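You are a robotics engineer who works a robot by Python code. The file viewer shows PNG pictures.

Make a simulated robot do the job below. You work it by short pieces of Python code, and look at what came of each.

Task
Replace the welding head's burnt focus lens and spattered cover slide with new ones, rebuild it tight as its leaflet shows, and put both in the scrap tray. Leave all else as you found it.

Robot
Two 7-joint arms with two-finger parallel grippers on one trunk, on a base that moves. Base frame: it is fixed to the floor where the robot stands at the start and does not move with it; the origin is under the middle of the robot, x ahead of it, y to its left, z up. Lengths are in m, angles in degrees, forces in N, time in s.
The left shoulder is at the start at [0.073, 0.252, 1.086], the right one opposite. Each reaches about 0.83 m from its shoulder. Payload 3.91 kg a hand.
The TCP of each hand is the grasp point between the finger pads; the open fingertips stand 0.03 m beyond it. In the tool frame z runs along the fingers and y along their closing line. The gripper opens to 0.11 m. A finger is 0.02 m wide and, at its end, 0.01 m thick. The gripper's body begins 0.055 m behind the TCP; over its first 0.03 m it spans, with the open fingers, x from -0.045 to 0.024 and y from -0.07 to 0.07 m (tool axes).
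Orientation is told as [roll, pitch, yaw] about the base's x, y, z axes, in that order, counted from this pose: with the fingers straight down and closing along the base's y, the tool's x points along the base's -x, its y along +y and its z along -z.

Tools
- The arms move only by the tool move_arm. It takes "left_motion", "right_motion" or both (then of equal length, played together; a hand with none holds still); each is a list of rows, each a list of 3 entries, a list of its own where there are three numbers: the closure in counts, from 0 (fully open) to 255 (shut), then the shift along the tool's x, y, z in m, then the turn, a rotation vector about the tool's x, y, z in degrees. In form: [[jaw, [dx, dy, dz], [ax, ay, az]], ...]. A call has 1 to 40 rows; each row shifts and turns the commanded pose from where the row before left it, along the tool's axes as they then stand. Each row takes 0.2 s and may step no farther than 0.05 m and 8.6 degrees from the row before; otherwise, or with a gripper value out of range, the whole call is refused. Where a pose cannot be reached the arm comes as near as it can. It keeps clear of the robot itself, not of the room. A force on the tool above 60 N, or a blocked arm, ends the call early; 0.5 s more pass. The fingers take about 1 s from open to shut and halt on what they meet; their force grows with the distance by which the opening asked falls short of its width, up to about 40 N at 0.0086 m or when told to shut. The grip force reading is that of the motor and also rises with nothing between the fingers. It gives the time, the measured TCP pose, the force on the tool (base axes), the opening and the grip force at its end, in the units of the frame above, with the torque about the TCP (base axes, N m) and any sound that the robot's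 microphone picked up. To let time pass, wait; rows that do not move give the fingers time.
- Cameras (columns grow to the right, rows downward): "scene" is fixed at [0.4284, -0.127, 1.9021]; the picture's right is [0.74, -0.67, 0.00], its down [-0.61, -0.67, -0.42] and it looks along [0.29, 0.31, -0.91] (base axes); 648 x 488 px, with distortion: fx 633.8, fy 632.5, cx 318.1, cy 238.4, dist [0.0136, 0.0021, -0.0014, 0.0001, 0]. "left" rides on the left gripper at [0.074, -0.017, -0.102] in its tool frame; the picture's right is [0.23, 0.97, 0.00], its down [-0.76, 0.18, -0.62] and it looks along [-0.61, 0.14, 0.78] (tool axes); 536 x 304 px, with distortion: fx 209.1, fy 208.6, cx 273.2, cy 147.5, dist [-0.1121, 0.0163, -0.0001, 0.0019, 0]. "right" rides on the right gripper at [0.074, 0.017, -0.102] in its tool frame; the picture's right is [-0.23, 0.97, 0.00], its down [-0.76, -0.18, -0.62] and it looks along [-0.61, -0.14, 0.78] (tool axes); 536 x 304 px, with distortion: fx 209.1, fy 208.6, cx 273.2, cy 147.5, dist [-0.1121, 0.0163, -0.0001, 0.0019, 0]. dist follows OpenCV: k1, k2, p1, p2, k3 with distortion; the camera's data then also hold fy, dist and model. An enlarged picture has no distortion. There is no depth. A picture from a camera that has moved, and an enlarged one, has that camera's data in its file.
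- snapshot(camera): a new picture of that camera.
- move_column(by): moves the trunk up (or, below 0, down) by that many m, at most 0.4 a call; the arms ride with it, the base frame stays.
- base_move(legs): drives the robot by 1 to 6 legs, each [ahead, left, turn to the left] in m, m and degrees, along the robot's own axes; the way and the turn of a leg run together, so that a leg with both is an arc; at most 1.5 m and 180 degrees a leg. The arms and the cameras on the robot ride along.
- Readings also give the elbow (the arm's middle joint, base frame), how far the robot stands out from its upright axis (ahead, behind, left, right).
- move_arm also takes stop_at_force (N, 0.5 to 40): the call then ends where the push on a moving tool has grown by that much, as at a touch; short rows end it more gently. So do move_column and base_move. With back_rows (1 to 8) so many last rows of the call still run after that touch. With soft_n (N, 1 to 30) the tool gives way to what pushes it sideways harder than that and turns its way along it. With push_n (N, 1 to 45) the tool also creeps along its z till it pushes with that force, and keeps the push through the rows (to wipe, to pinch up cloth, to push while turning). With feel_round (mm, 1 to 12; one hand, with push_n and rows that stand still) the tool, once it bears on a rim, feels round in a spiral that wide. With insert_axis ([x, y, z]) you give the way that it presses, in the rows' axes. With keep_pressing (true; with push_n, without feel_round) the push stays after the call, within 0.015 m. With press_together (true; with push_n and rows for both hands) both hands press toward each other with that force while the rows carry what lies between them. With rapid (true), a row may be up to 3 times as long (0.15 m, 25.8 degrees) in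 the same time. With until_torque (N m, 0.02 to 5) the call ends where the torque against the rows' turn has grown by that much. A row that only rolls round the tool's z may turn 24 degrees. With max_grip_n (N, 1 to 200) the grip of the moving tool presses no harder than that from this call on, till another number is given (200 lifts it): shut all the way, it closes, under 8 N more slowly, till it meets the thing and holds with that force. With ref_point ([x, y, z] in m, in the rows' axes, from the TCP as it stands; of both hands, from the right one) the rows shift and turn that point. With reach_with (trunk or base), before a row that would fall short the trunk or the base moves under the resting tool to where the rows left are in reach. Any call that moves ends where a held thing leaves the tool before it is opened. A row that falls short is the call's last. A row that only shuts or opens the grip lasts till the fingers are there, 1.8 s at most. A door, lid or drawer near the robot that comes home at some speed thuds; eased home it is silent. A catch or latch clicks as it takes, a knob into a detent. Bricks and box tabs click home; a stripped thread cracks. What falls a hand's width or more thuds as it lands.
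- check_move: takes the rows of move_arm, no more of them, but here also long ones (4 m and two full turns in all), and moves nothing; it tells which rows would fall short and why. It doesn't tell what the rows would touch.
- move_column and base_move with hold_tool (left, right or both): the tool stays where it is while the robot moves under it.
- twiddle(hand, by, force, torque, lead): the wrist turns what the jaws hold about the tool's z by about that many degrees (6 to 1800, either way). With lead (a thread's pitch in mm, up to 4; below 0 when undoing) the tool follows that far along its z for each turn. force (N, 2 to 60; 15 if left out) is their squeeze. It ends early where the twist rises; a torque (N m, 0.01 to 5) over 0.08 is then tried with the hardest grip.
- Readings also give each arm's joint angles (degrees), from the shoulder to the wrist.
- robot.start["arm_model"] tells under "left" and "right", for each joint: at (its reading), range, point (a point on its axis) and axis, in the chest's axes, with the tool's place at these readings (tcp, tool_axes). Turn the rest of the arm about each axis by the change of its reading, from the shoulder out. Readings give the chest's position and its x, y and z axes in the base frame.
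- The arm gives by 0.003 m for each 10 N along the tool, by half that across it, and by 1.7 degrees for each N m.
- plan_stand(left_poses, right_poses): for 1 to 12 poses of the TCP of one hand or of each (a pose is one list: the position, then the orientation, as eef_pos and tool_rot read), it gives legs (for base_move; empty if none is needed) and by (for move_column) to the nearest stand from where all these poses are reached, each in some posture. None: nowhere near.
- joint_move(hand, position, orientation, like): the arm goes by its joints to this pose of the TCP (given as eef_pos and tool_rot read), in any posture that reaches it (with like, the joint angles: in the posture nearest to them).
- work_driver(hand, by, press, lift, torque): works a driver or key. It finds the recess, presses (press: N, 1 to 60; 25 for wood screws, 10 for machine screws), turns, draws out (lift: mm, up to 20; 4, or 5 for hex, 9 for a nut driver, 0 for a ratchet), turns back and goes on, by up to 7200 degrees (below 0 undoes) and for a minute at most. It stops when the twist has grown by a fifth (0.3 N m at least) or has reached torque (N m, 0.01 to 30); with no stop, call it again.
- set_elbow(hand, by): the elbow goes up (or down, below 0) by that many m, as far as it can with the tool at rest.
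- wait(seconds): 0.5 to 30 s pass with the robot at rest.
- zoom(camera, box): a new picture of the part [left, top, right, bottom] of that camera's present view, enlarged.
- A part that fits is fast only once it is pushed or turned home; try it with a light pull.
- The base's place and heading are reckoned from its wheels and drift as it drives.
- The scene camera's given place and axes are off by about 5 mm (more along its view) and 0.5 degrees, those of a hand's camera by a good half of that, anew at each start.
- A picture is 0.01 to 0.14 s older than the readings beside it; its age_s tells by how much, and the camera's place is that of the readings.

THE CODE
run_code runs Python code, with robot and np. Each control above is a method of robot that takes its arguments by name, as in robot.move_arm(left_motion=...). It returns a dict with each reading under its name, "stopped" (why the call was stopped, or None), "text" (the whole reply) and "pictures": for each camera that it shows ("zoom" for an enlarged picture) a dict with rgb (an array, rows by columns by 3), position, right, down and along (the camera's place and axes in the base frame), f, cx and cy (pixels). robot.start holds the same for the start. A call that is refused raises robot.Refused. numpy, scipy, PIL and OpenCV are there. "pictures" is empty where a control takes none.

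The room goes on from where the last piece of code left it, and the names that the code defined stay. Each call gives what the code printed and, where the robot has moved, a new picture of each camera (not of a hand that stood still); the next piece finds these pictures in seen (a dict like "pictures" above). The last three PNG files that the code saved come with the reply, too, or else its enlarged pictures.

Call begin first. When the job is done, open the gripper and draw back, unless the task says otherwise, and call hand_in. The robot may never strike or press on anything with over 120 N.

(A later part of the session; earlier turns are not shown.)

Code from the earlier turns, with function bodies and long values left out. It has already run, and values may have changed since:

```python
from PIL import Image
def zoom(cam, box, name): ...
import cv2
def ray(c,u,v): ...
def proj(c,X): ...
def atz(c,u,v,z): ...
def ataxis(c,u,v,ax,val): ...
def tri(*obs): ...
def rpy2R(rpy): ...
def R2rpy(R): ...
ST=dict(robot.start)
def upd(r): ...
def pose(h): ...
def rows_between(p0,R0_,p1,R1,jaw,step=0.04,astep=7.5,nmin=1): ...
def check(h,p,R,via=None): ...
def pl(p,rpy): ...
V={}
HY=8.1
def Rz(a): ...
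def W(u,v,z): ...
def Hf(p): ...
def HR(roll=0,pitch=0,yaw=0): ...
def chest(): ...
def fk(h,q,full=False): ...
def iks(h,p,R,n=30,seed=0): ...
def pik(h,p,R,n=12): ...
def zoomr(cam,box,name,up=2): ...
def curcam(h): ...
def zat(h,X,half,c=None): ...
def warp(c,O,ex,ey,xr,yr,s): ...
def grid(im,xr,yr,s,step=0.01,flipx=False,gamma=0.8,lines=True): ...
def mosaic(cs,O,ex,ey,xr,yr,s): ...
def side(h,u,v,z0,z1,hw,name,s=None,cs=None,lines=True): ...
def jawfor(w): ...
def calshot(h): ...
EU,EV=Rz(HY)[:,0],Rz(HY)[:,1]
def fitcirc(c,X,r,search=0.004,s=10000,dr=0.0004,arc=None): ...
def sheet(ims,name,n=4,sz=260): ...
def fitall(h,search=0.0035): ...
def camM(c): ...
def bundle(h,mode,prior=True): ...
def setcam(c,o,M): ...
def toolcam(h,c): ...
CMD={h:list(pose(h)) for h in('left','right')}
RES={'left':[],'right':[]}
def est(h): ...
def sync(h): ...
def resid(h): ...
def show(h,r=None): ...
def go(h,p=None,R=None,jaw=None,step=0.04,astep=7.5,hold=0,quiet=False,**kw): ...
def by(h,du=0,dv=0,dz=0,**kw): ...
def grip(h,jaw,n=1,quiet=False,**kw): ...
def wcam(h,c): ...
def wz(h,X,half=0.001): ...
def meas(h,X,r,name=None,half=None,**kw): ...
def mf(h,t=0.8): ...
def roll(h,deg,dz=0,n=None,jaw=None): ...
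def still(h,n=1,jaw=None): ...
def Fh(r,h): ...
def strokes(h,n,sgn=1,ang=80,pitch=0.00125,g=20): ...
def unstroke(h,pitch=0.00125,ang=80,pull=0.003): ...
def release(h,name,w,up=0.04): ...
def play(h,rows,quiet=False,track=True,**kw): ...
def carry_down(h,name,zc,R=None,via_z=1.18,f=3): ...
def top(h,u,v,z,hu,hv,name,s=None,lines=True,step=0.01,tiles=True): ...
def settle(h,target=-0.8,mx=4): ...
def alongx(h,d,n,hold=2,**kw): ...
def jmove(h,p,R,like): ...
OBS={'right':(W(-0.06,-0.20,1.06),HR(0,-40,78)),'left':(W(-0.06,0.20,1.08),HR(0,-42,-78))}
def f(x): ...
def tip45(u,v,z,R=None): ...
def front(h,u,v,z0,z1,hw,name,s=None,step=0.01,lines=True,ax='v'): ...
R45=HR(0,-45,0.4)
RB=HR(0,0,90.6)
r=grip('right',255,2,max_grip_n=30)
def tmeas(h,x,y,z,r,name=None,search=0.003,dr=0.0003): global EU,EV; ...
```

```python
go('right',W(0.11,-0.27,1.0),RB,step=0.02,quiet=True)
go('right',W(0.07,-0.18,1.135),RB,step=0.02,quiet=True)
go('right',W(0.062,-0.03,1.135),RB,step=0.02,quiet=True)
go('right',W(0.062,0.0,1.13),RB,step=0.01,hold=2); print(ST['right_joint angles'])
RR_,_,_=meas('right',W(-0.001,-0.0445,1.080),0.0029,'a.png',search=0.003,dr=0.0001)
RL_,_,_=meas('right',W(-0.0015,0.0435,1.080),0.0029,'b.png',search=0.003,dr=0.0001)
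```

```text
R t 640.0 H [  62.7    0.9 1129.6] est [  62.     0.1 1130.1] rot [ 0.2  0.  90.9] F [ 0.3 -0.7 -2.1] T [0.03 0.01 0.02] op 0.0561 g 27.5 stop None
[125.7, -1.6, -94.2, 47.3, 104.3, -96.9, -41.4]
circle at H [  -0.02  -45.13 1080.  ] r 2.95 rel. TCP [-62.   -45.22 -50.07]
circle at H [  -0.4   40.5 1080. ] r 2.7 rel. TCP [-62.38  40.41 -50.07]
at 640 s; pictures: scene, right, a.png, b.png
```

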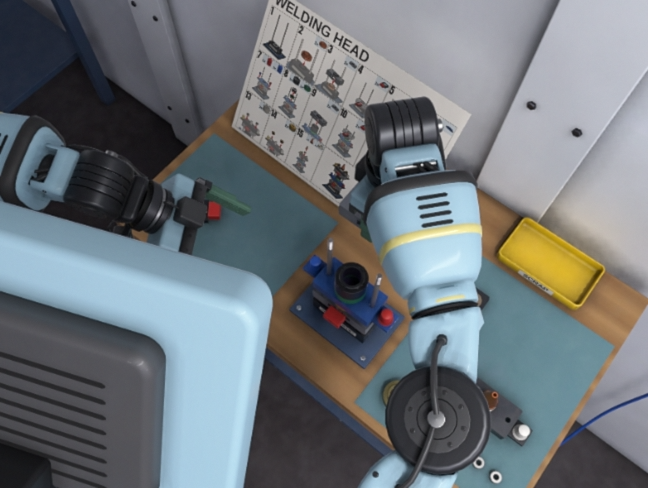

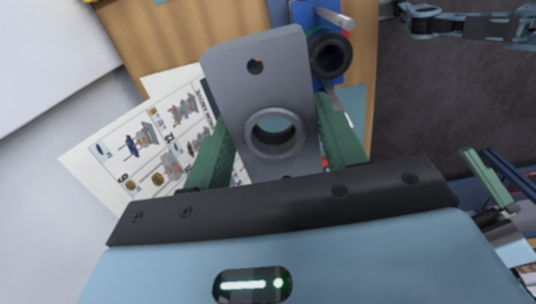

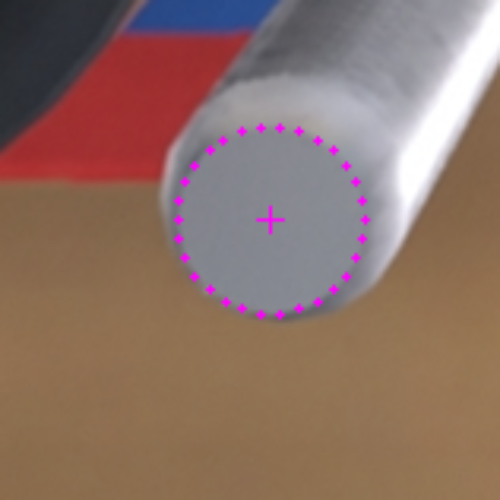

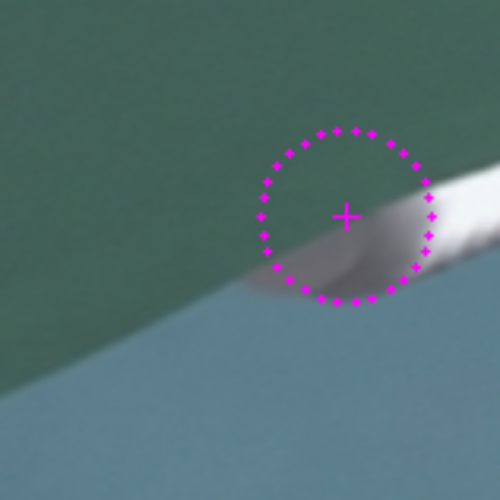

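```python
RB=HR(0,0,90.3)
go('right',W(-0.0003,-0.002,1.128),RB,step=0.008,quiet=True)
go('right',W(-0.0003,-0.002,1.120),RB,step=0.003,hold=2)
def sidew(h,u,v,z0,z1,hw,name,step=0.005,lines=False):
    c=wcam(h,curcam(h)); O=W(u,v,0); d=O-c['position']; d[2]=0; d/=np.linalg.norm(d); ex=np.array([d[1],-d[0],0]); cs=[c]
    D=np.linalg.norm(O[:2]-c['position'][:2]); tile=D*0.11
    nz,nv=int(np.ceil((z1-z0)/(1.5*tile))),int(np.ceil(2*hw/(2.4*tile)))
    for a in (np.arange(nz)+.5)/nz:
        for b in (np.arange(nv)+.5)/nv*2-1:
            X=W(u,v,z0+a*(z1-z0))+ex*b*hw; uv=proj(c,X)
            if 0<uv[0]<536 and 0<uv[1]<260: cs.append(wcam(h,zat(h,X,0.001,c)))
    s=min(1100/(2*hw),800/(z1-z0))
    im=mosaic(cs,O,ex,[0,0,1],(-hw,hw),(z0,z1),s)
    Image.fromarray(grid(im,(-hw,hw),(z0,z1),s,lines=lines,step=step)).save(name)
    print(name,'cam(H)',Hf(c['position']),'ex(H)',Rz(HY).T@ex,'px/mm',s/1000); return cs
def overlay(h,pts,X,half,name):
    z=wz(h,X,half); im=cv2.resize(z['rgb'],None,fx=2,fy=2,interpolation=cv2.INTER_CUBIC)
    for p in proj(z,np.array(pts)): cv2.circle(im,(int(round(2*p[0]+0.5)),int(round(2*p[1]+0.5))),1,(255,0,255),-1)
    Image.fromarray(im).save(name); return z
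_=sidew('left',0,0,1.06,1.105,0.065,'a.png')
_=top('right',0,-0.05,0.9505,0.035,0.04,'b.png',step=0.005)
```

```text
R t 643.2 H [  -1.2   -0.6 1119. ] est [  -0.3   -1.7 1119.8] rot [ 0.1  0.1 90.4] F [-0.1  0.  -4.2] T [-0.02 -0.01  0.02] op 0.0561 g 27.9 stop None
a.png cam(H) [-0.1807  0.2555  1.0994] ex(H) [-0.8165 -0.5773  0.    ] px/mm 8.461538461538462
b.png px/mm 11.428571428571427
at 643 s; pictures: scene, right, a.png, b.png
```

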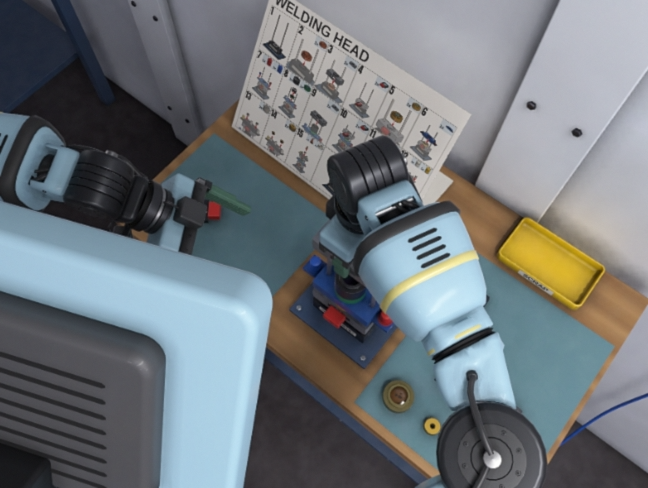

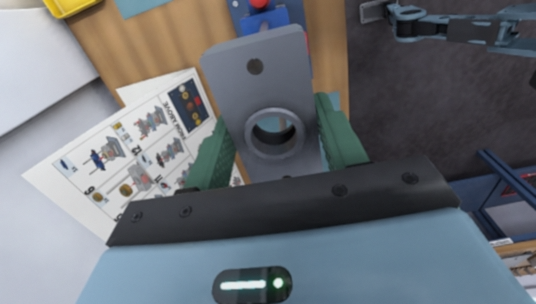

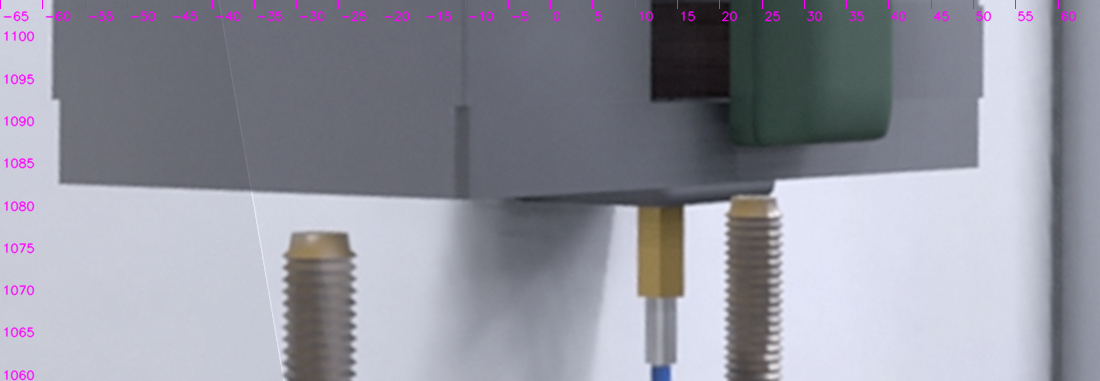

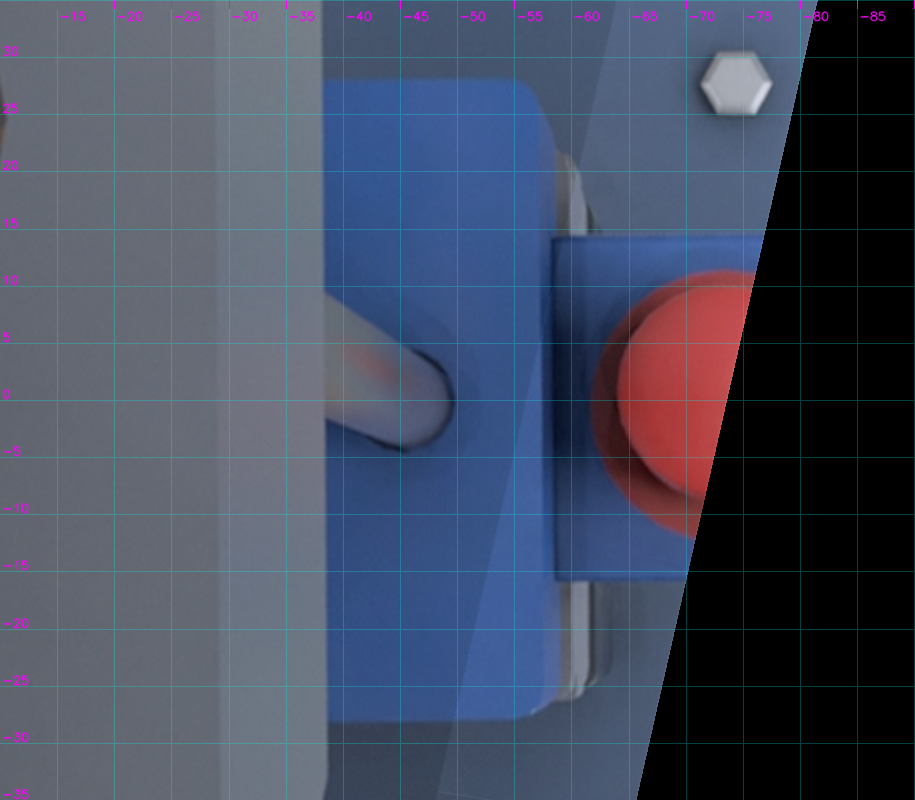

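```python
r=by('right',dv=-0.0002,dz=-0.014,step=0.001,stop_at_force=5,hold=2)
if not r['stopped']:
    r=by('right',dz=-0.055,step=0.003,stop_at_force=6,hold=2)
_=sidew('left',0,0,0.97,1.09,0.075,'a.png',step=0.01)
```

```text
R t 646.8 H [  -1.1   -1.2 1105.6] est [  -0.3   -1.6 1105.8] rot [ 0.   0.1 90.4] F [-0.3 -0.4 -2.6] T [-0.   -0.03  0.  ] op 0.0561 g 28.1 stop None
R t 651.2 H [   0.2    1.7 1050.3] est [   0.1   -0.7 1050.6] rot [ 0.1  0.1 90.4] F [ 1.  -0.2 -3. ] T [-0.01 -0.02 -0.02] op 0.0561 g 27.6 stop None
a.png cam(H) [-0.1807  0.2555  1.0994] ex(H) [-0.8165 -0.5773  0.    ] px/mm 6.666666666666661
at 651 s; pictures: scene, right, a.png
```

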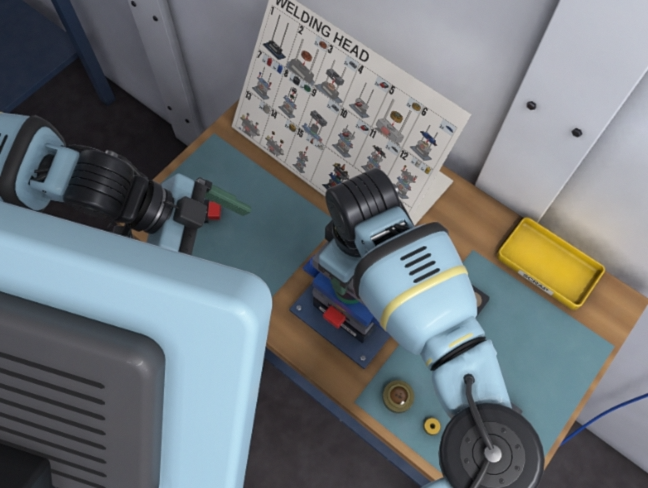

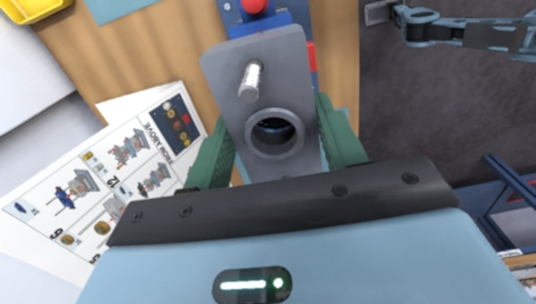

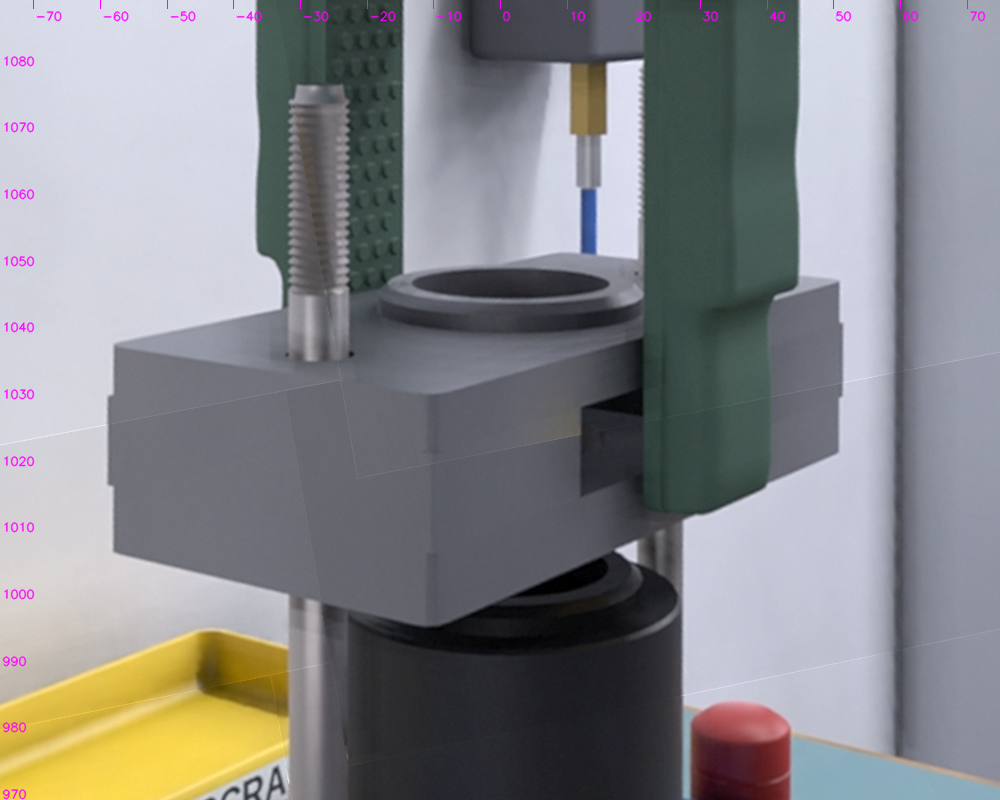

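```python
r=by('right',dz=-0.019,step=0.001,stop_at_force=8)
for i in range(3):
    r=by('right',dz=-0.0015,hold=3,track=False)
_=sidew('left',0,0,0.94,1.05,0.075,'a.png',step=0.01)
```

```text
R t 655.7 H [  -0.5   -1.2 1036.7] est [   0.2   -0.6 1036.7] rot [ 0.   0.1 90.4] F [-0.8  0.1 -2.1] T [ 0.01 -0.    0.03] op 0.0561 g 28.6 stop stopped in row 19 (right hand): the force on the tool changed by as much as was asked; the commanded pose now lies on the row's line, as far along as the tool got
R t 656.6 H [  -0.4   -1.4 1036.6] est [   0.2   -0.6 1035.2] rot [ 0.   0.2 90.4] F [0.2 1.2 2.9] T [-0.1  -0.07  0.  ] op 0.0561 g 28.1 stop None
R t 657.5 H [  -0.4   -1.3 1036.6] est [   0.2   -0.6 1033.7] rot [ 0.   0.3 90.4] F [0.2 0.8 4.2] T [-0.13 -0.03 -0.02] op 0.0561 g 27.6 stop None
big residual [ 0.0002  0.0014  0.0021 -0.6711  0.1597 -0.2165]
R t 658.4 H [  -0.4   -1.3 1036.5] est [  -0.4   -1.3 1036.5] rot [ 0.   0.3 90.4] F [0.8 0.5 8.2] T [-0.19  0.01 -0.01] op 0.0561 g 27.8 stop None
a.png cam(H) [-0.1807  0.2555  1.0994] ex(H) [-0.8165 -0.5773  0.    ] px/mm 7.272727272727266
at 659 s; pictures: scene, right, a.png
```

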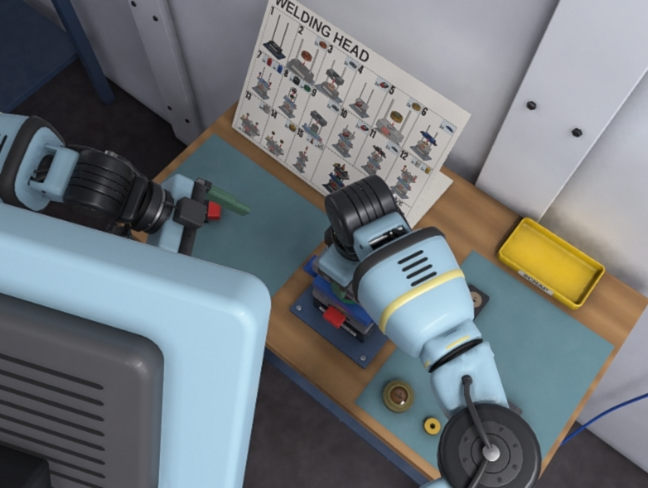

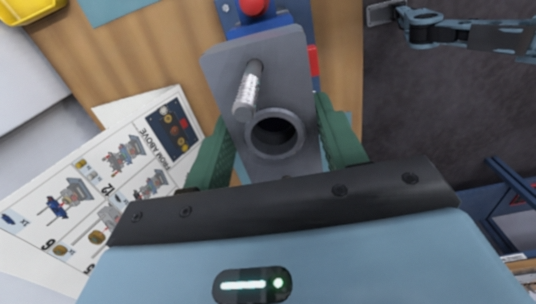

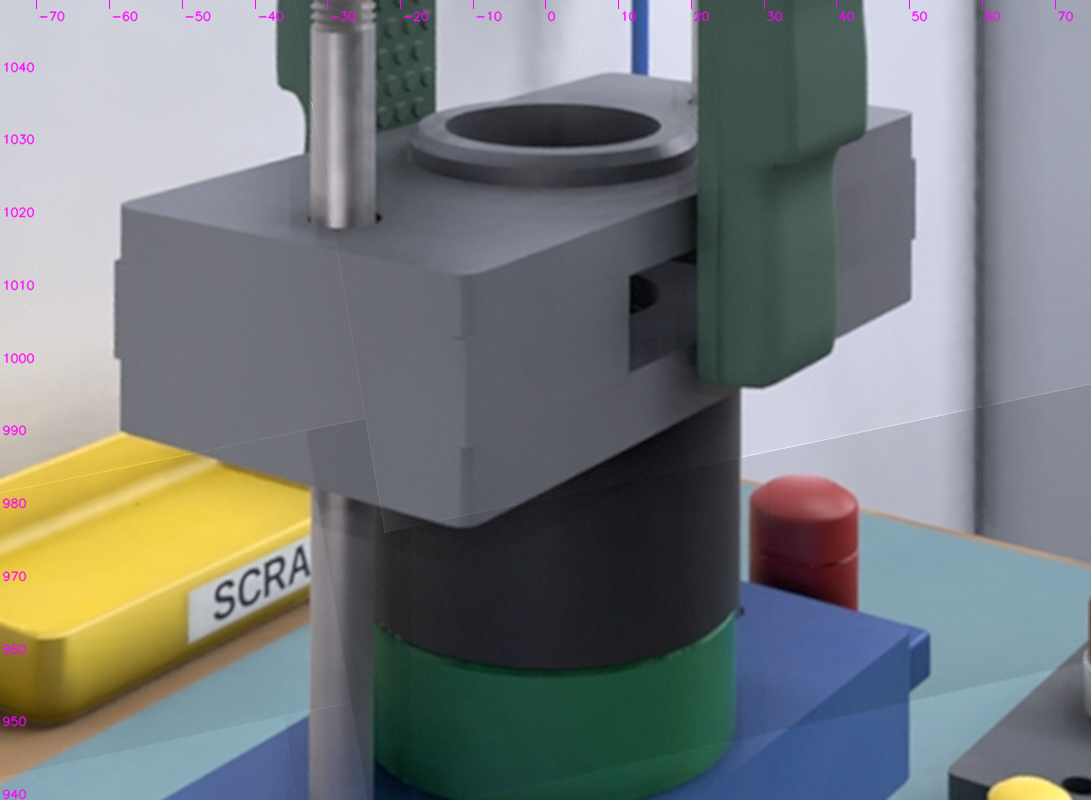

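```python
CMD['right'][0]=W(0.0,-0.001,1.0325); RES['right']=[np.zeros(6)]*2
by('right',dz=0.0035,hold=2,track=False)
grip('right',jawfor(0.070),2)
by('right',dz=0.03,step=0.005,quiet=True)
by('right',dz=0.07,step=0.015)
OBS['rslot']=(W(-0.095,-0.17,1.02),HR(0,-48,68))
go('right',W(-0.05,-0.19,1.12),HR(0,-10,85),step=0.02,quiet=True)
print(check('right',*OBS['rslot']))
go('right',*OBS['rslot'],jaw=0,step=0.02,astep=5,hold=2); print(ST['right_joint angles'])
_=sidew('right',-0.015,0,0.94,1.05,0.075,'a.png',step=0.01)
go('left',W(-0.05,0.27,1.05),HR(0,0,-51.3),jaw=jawfor(0.046),step=0.02,astep=5); print(ST['left_joint angles'])
go('left',W(-0.002,0.322,0.96),HR(0,0,-51.3),step=0.02,quiet=True)
go('left',W(-0.002,0.322,0.90),HR(0,0,-51.3),step=0.01,hold=2); print(ST['left_joint angles'])
V['newslide1']=top('left',-0.01,0.338,0.837,0.045,0.045,'b.png',step=0.005)
```

```text
R t 660.1 H [  -0.4   -1.3 1036.6] est [  -0.   -1. 1036.] rot [ 0.1  0.2 90.4] F [-0.4  1.1 -0.1] T [-0.05 -0.03 -0.02] op 0.0561 g 27.9 stop None
R t 661.5 H [  -0.1   -0.7 1034.1] est [  -0.   -1. 1036.] rot [ 0.1  0.2 90.4] F [-0.3  0.3  0.4] T [ 0.03  0.01 -0.01] op 0.0699 g 0.1 stop None
R t 664.4 H [  -0.9   -1.5 1136.3] est [  -0.5   -1.  1135.9] rot [ 0.   0.1 90.5] F [ 0.7  0.3 -0.2] T [ 0.01 -0.   -0.01] op 0.0699 g 0.1 stop None
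every row is in reach
R t 669.4 H [ -94.8 -171.5 1018.6] est [ -95.  -170.5 1019.7] rot [ -0.  -48.2  68.1] F [ 0.6  0.6 -0.6] T [0.01 0.01 0.02] op 0.1099 g 0.0 stop None
[97.1, 68.5, -85.2, 127.2, 92.4, -39.7, -14.3]
a.png cam(H) [-0.1579 -0.2811  1.0336] ex(H) [ 0.8914 -0.4532  0.    ] px/mm 7.272727272727266
L t 671.9 H [ -49.6  271.  1048.1] est [ -49.7  270.  1050.1] rot [ -0.5  -0.2 -51. ] F [ 0.2 -0.9  0.6] T [-0.01 -0.01 -0.01] op 0.0497 g 0.0 stop None
[132.6, 50.5, -111.8, 105.8, 102.9, -82.0, 0.3]
L t 675.6 H [ -3.8 321.7 897.6] est [ -2.1 322.2 899.6] rot [ -0.1  -0.2 -51. ] F [ 0.7  0.9 -0.4] T [-0.01 -0.01  0.01] op 0.0457 g 0.1 stop None
[116.9, 48.0, -118.0, 90.6, 94.5, -66.6, -10.7]
b.png px/mm 8.88888888888889
at 676 s; pictures: scene, right, left, a.png, b.png
```

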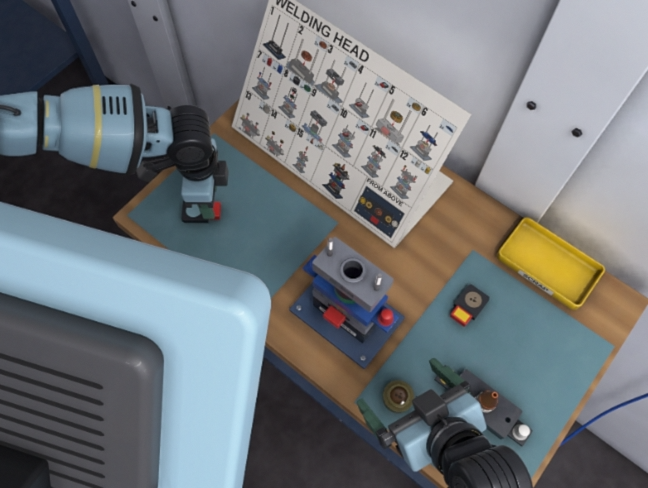

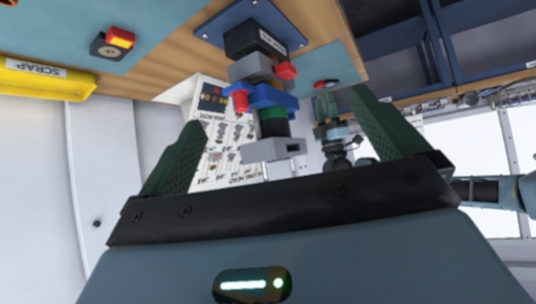

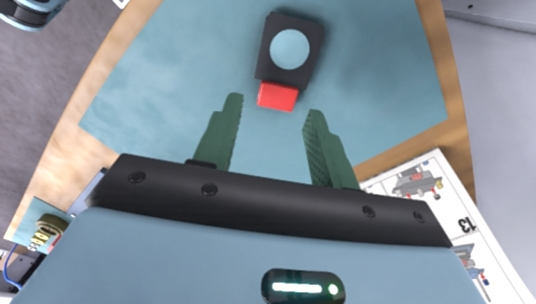

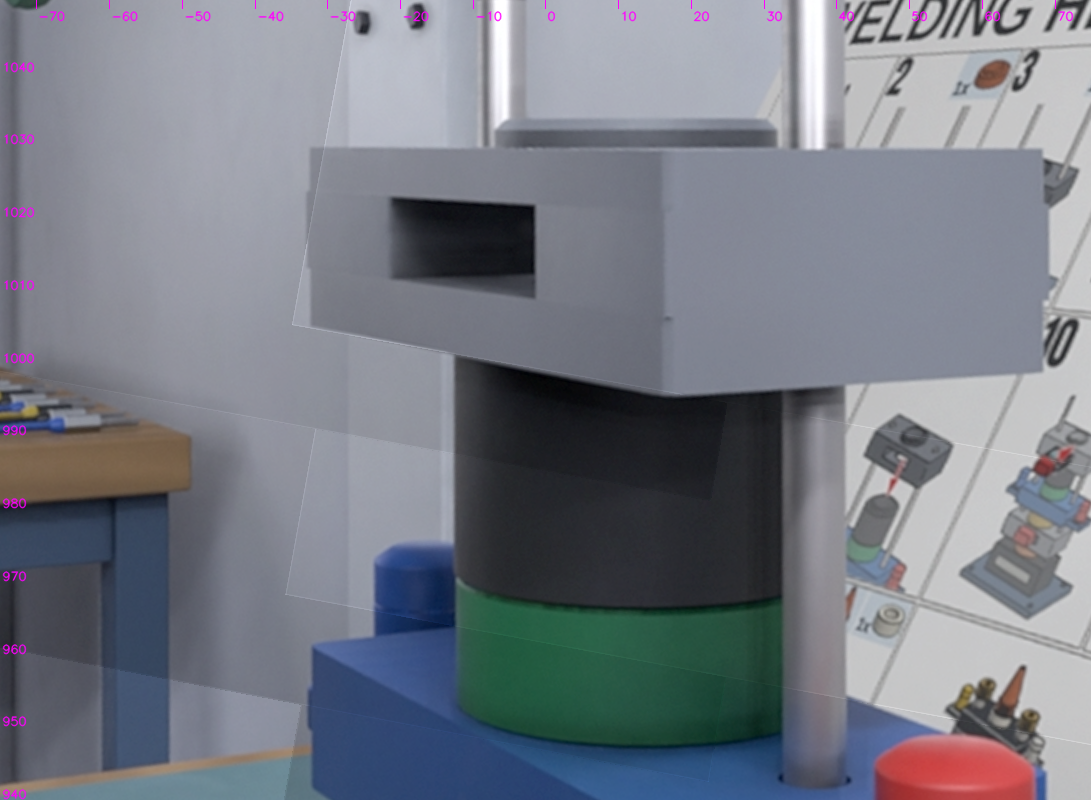

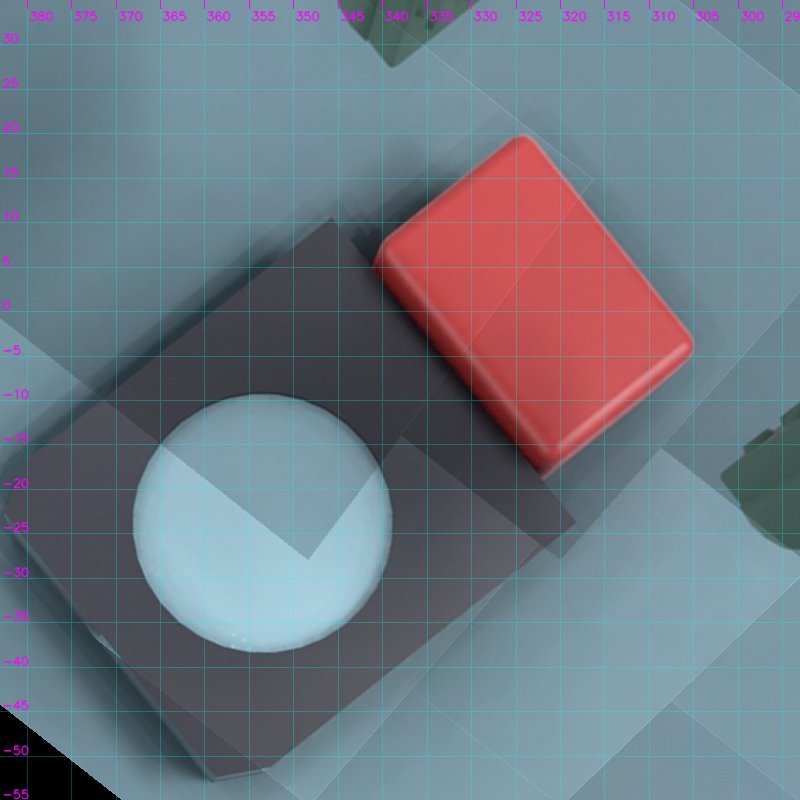

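```python
RS=HR(0,0,-51.4)
go('left',W(0.0032,0.3206,0.875),RS,step=0.006,quiet=True)
r=go('left',W(0.0032,0.3206,0.8545),RS,step=0.002,stop_at_force=3,hold=2)
def ttop(h,z,xr,yr,name,step=0.005):
    c=toolcam(h,curcam(h)); cs=[c]
    for x in np.arange(xr[0]+0.015,xr[1],0.03):
        for y in np.arange(yr[0]+0.02,yr[1],0.04):
            uv=proj(c,[x,y,z])
            if 0<uv[0]<536 and 0<uv[1]<260: cs.append(toolcam(h,zat(h,[x,y,z],0.022,c)))
    s=min(1000/(yr[1]-yr[0]),800/(xr[1]-xr[0]))
    im=mosaic(cs,[0,0,z],[0,1,0],[1,0,0],yr,xr,s)
    Image.fromarray(grid(im,yr,xr,s,step=step)).save(name); print(name,'px/mm',s/1000,'right=+y up=+x'); return cs
_=ttop('left',0.0225,(-0.02,0.075),(-0.045,0.045),'a.png')
r=grip('left',255,2,max_grip_n=30)
if 0.029<r['left_opening']<0.034:
    by('left',dz=0.03,step=0.005,hold=1)
    V['ns_held']=ttop('left',0.0225,(-0.02,0.075),(-0.045,0.045),'b.png')
```

```text
L t 679.8 H [  1.3 320.3 854.3] est [  2.9 320.7 854.4] rot [ -0.   -0.3 -51.6] F [-0.3  0.3 -0.1] T [0.02 0.01 0.  ] op 0.0457 g 0.0 stop None
a.png px/mm 8.421052631578947 right=+y up=+x
L t 681.0 H [  1.3 320.3 854.4] est [  2.9 320.7 854.4] rot [ -0.   -0.3 -51.6] F [-0.2  0.5  1.3] T [-0.02 -0.03  0.  ] op 0.0311 g 27.2 stop None
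L t 682.5 H [  0.2 320.  884.8] est [  2.3 320.5 884.5] rot [  0.   -0.4 -51.4] F [ 0.   0.2 -0.5] T [-0.01 -0.05 -0.01] op 0.0311 g 26.9 stop None
b.png px/mm 8.421052631578947 right=+y up=+x
at 683 s; pictures: scene, left, a.png, b.png
```

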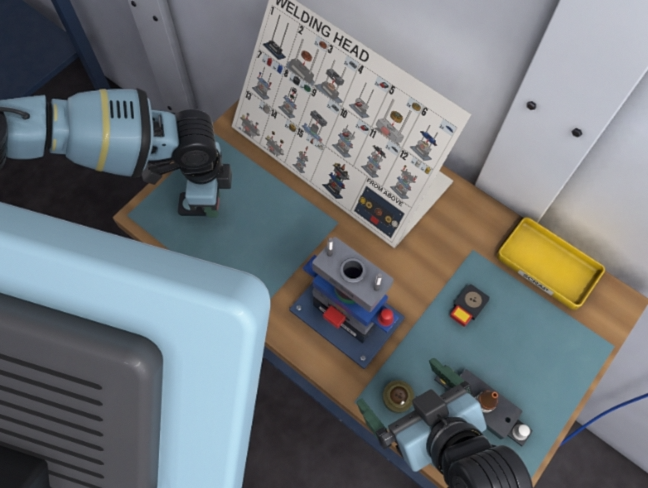

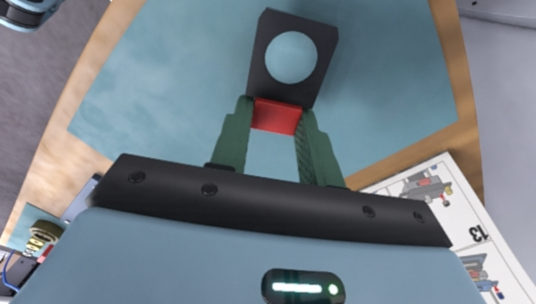

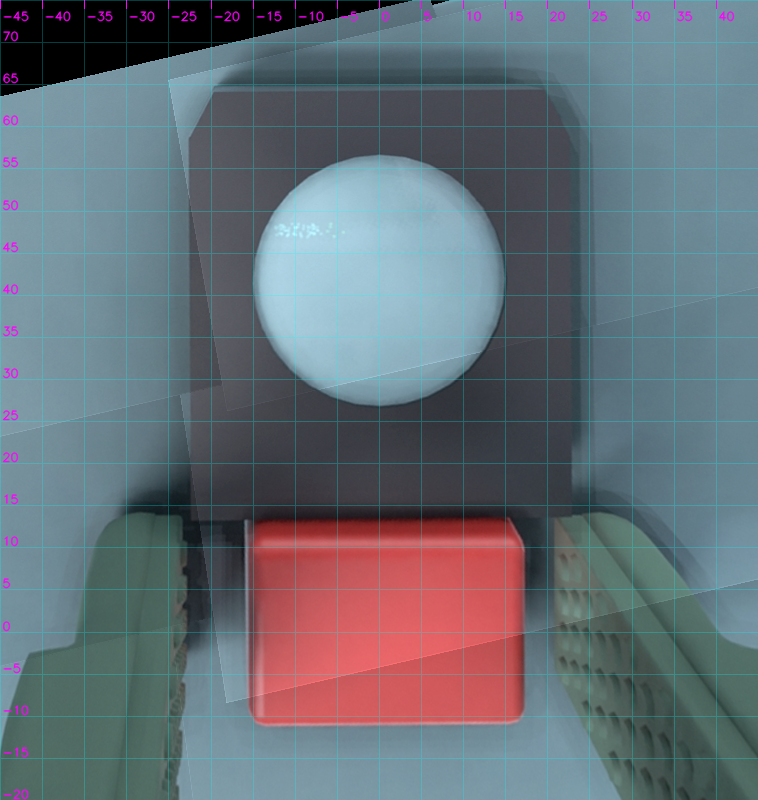

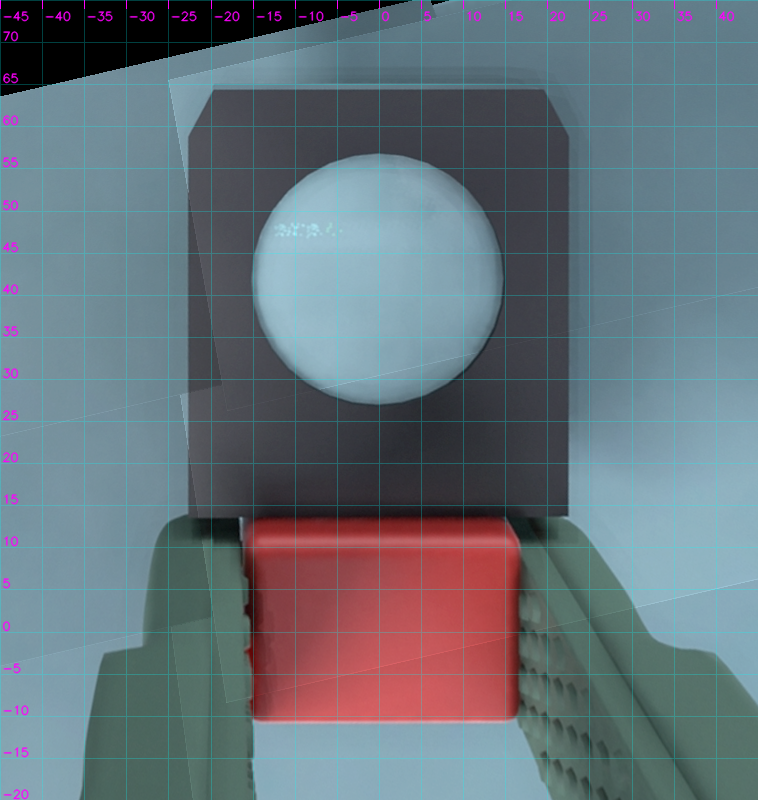

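```python
RI=HR(0,0,-179.6)
go('left',W(-0.02,0.29,1.03),HR(0,0,-90),step=0.02,astep=6,quiet=True)
go('left',W(-0.09,0.2,1.06),RI,step=0.02,astep=6); print(ST['left_joint angles'])
print(check('left',W(-0.11,0,1.05),RI))
go('left',W(-0.115,0.10,1.055),RI,step=0.02,quiet=True)
go('left',W(-0.115,0.0,1.05),RI,step=0.015,quiet=True)
go('left',W(-0.104,-0.0005,1.0445),RI,step=0.003,hold=2); print(ST['left_joint angles'])
_=sidew('right',-0.045,0,0.995,1.04,0.045,'a.png',step=0.005)
_=top('left',-0.045,0,1.022,0.03,0.06,'b.png',step=0.005)
```

```text
L t 688.0 H [ -90.1  200.  1060.5] est [ -90.8  200.1 1059.2] rot [  -0.3    0.  -179.7] F [-0.7 -0.1 -0.4] T [0.04 0.01 0.03] op 0.0311 g 26.6 stop None
[128.6, 45.2, -102.9, 114.0, 101.9, -85.3, -113.1]
every row is in reach
L t 693.0 H [-103.4   -0.1 1046. ] est [-103.9   -0.5 1044.9] rot [  -0.3   -0.1 -179.6] F [ 0.   0.3 -0.4] T [-0.02  0.02 -0.02] op 0.0311 g 27.3 stop None
[123.3, 12.9, -99.6, 99.6, 102.4, -81.7, -95.1]
a.png cam(H) [-0.1579 -0.2811  1.0336] ex(H) [ 0.9279 -0.3727  0.    ] px/mm 12.222222222222223
b.png px/mm 8.333333333333334
at 693 s; pictures: scene, left, a.png, b.png
```

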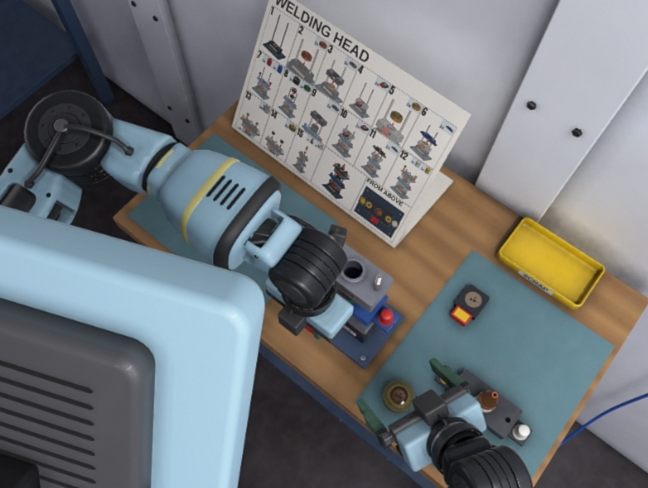

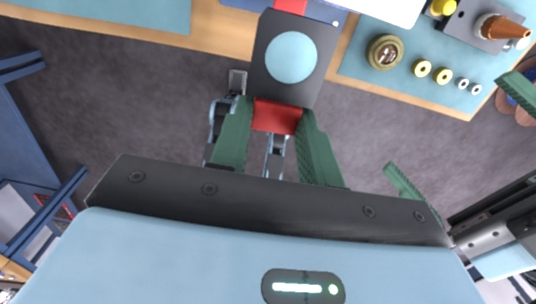

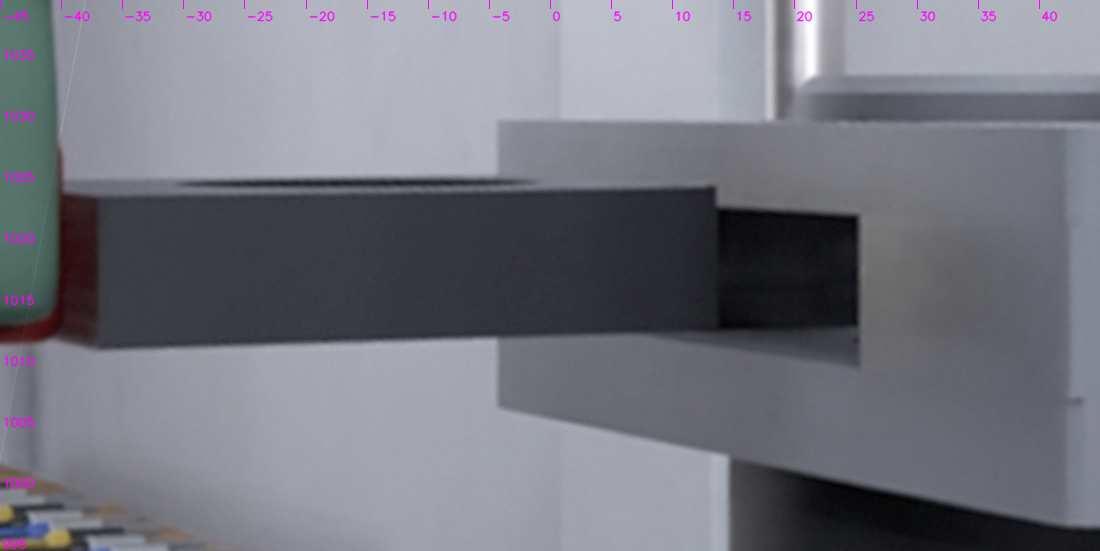

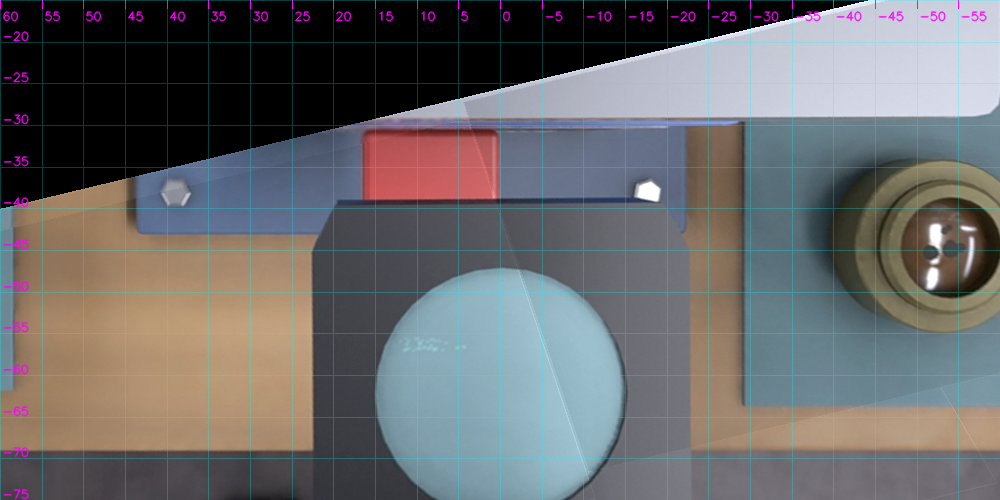

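```python
by('left',du=0.007,dv=0.0003,dz=-0.0025,step=0.002,hold=3)
_=sidew('right',-0.028,-0.022,1.0,1.035,0.025,'a.png',step=0.001)
```

```text
L t 694.5 H [ -96.3   -0.9 1042.9] est [ -96.8   -0.2 1042.6] rot [  -0.3    0.  -179.6] F [ 0.8 -0.2 -0.3] T [0.   0.02 0.02] op 0.0311 g 26.5 stop None
a.png cam(H) [-0.1579 -0.2811  1.0336] ex(H) [ 0.8939 -0.4482  0.    ] px/mm 22.0
at 695 s; pictures: scene, left, a.png
```

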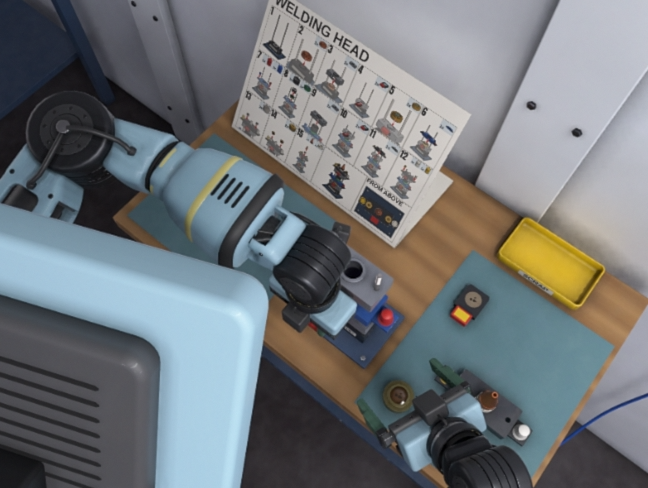

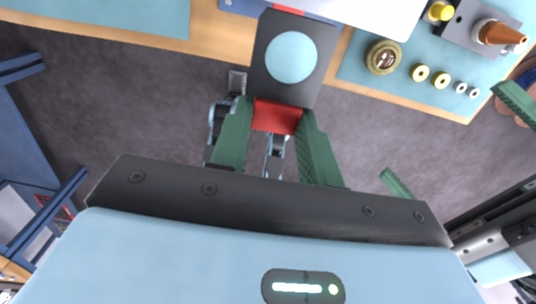

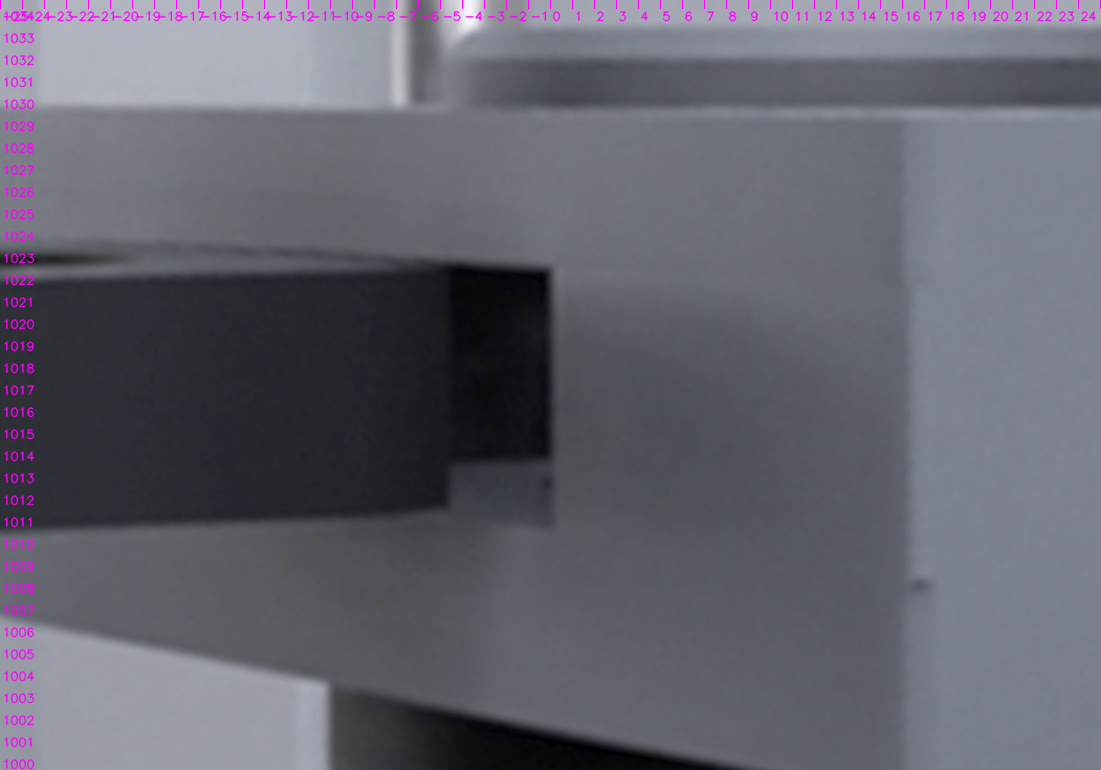

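```python
by('left',du=0.002,dz=-0.0004,step=0.001,hold=2,track=False)
r=by('left',du=0.012,step=0.001,stop_at_force=3,hold=2,track=False)
_=sidew('right',-0.045,0,0.995,1.04,0.045,'a.png',step=0.005)
```

```text
L t 695.6 H [ -93.2   -1.1 1042.8] est [ -94.8   -0.2 1042.2] rot [  -0.3   -0.1 -179.6] F [ 0.2 -0.4 -0.6] T [ 0.    0.01 -0.02] op 0.0311 g 26.9 stop None
L t 698.6 H [ -83.3   -0.5 1043.2] est [ -82.8   -0.3 1042.2] rot [  -0.2    0.  -179.7] F [-0.2 -0.2  0. ] T [-0.02  0.01 -0.02] op 0.0311 g 26.8 stop None
a.png cam(H) [-0.1579 -0.2811  1.0336] ex(H) [ 0.9279 -0.3727  0.    ] px/mm 12.222222222222223
at 699 s; pictures: scene, left, a.png
```

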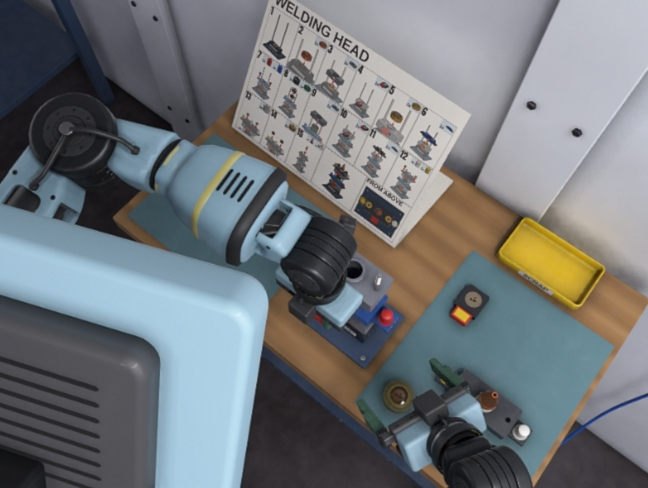

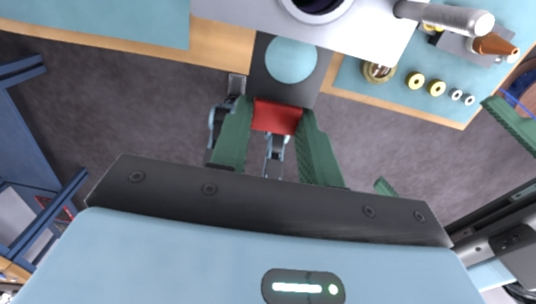

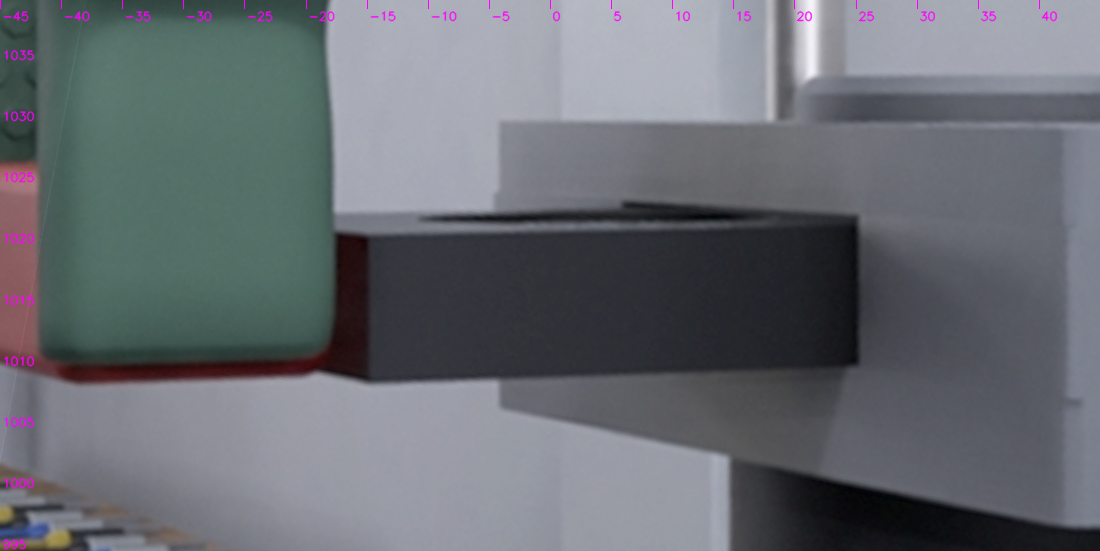

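```python
r=by('left',du=0.033,dv=0.0002,dz=0.0002,step=0.002,stop_at_force=6,hold=2,track=False)
if not r['stopped']:
    r=by('left',du=0.013,step=0.001,stop_at_force=9,track=False)
print([l for l in r['text'].split('\n') if 'sound' in l or 'click' in l])
_=sidew('right',-0.045,0,0.995,1.04,0.045,'a.png',step=0.005)
_=top('left',-0.03,0,1.027,0.03,0.05,'b.png',step=0.005)
```

```text
L t 702.6 H [ -48.8   -0.3 1042.2] est [ -49.8   -0.3 1042.4] rot [  -0.2    0.  -179.6] F [-0.8  0.5 -0.6] T [0.01 0.02 0.02] op 0.0311 g 27.0 stop None
L t 706.1 H [ -40.3   -0.8 1043.9] est [ -40.3   -0.3 1042.4] rot [  -0.2   -0.5 -179.8] F [-4.3  0.4  0.7] T [ 0.05 -0.02 -0.02] op 0.0311 g 25.8 stop stopped in row 13 (left hand): the force on the tool changed by as much as was asked; the commanded pose now lies on the row's line, as far along as the tool got
[]
a.png cam(H) [-0.1579 -0.2811  1.0336] ex(H) [ 0.9279 -0.3727  0.    ] px/mm 12.222222222222223
b.png px/mm 10.0
at 706 s; pictures: scene, left, a.png, b.png
```

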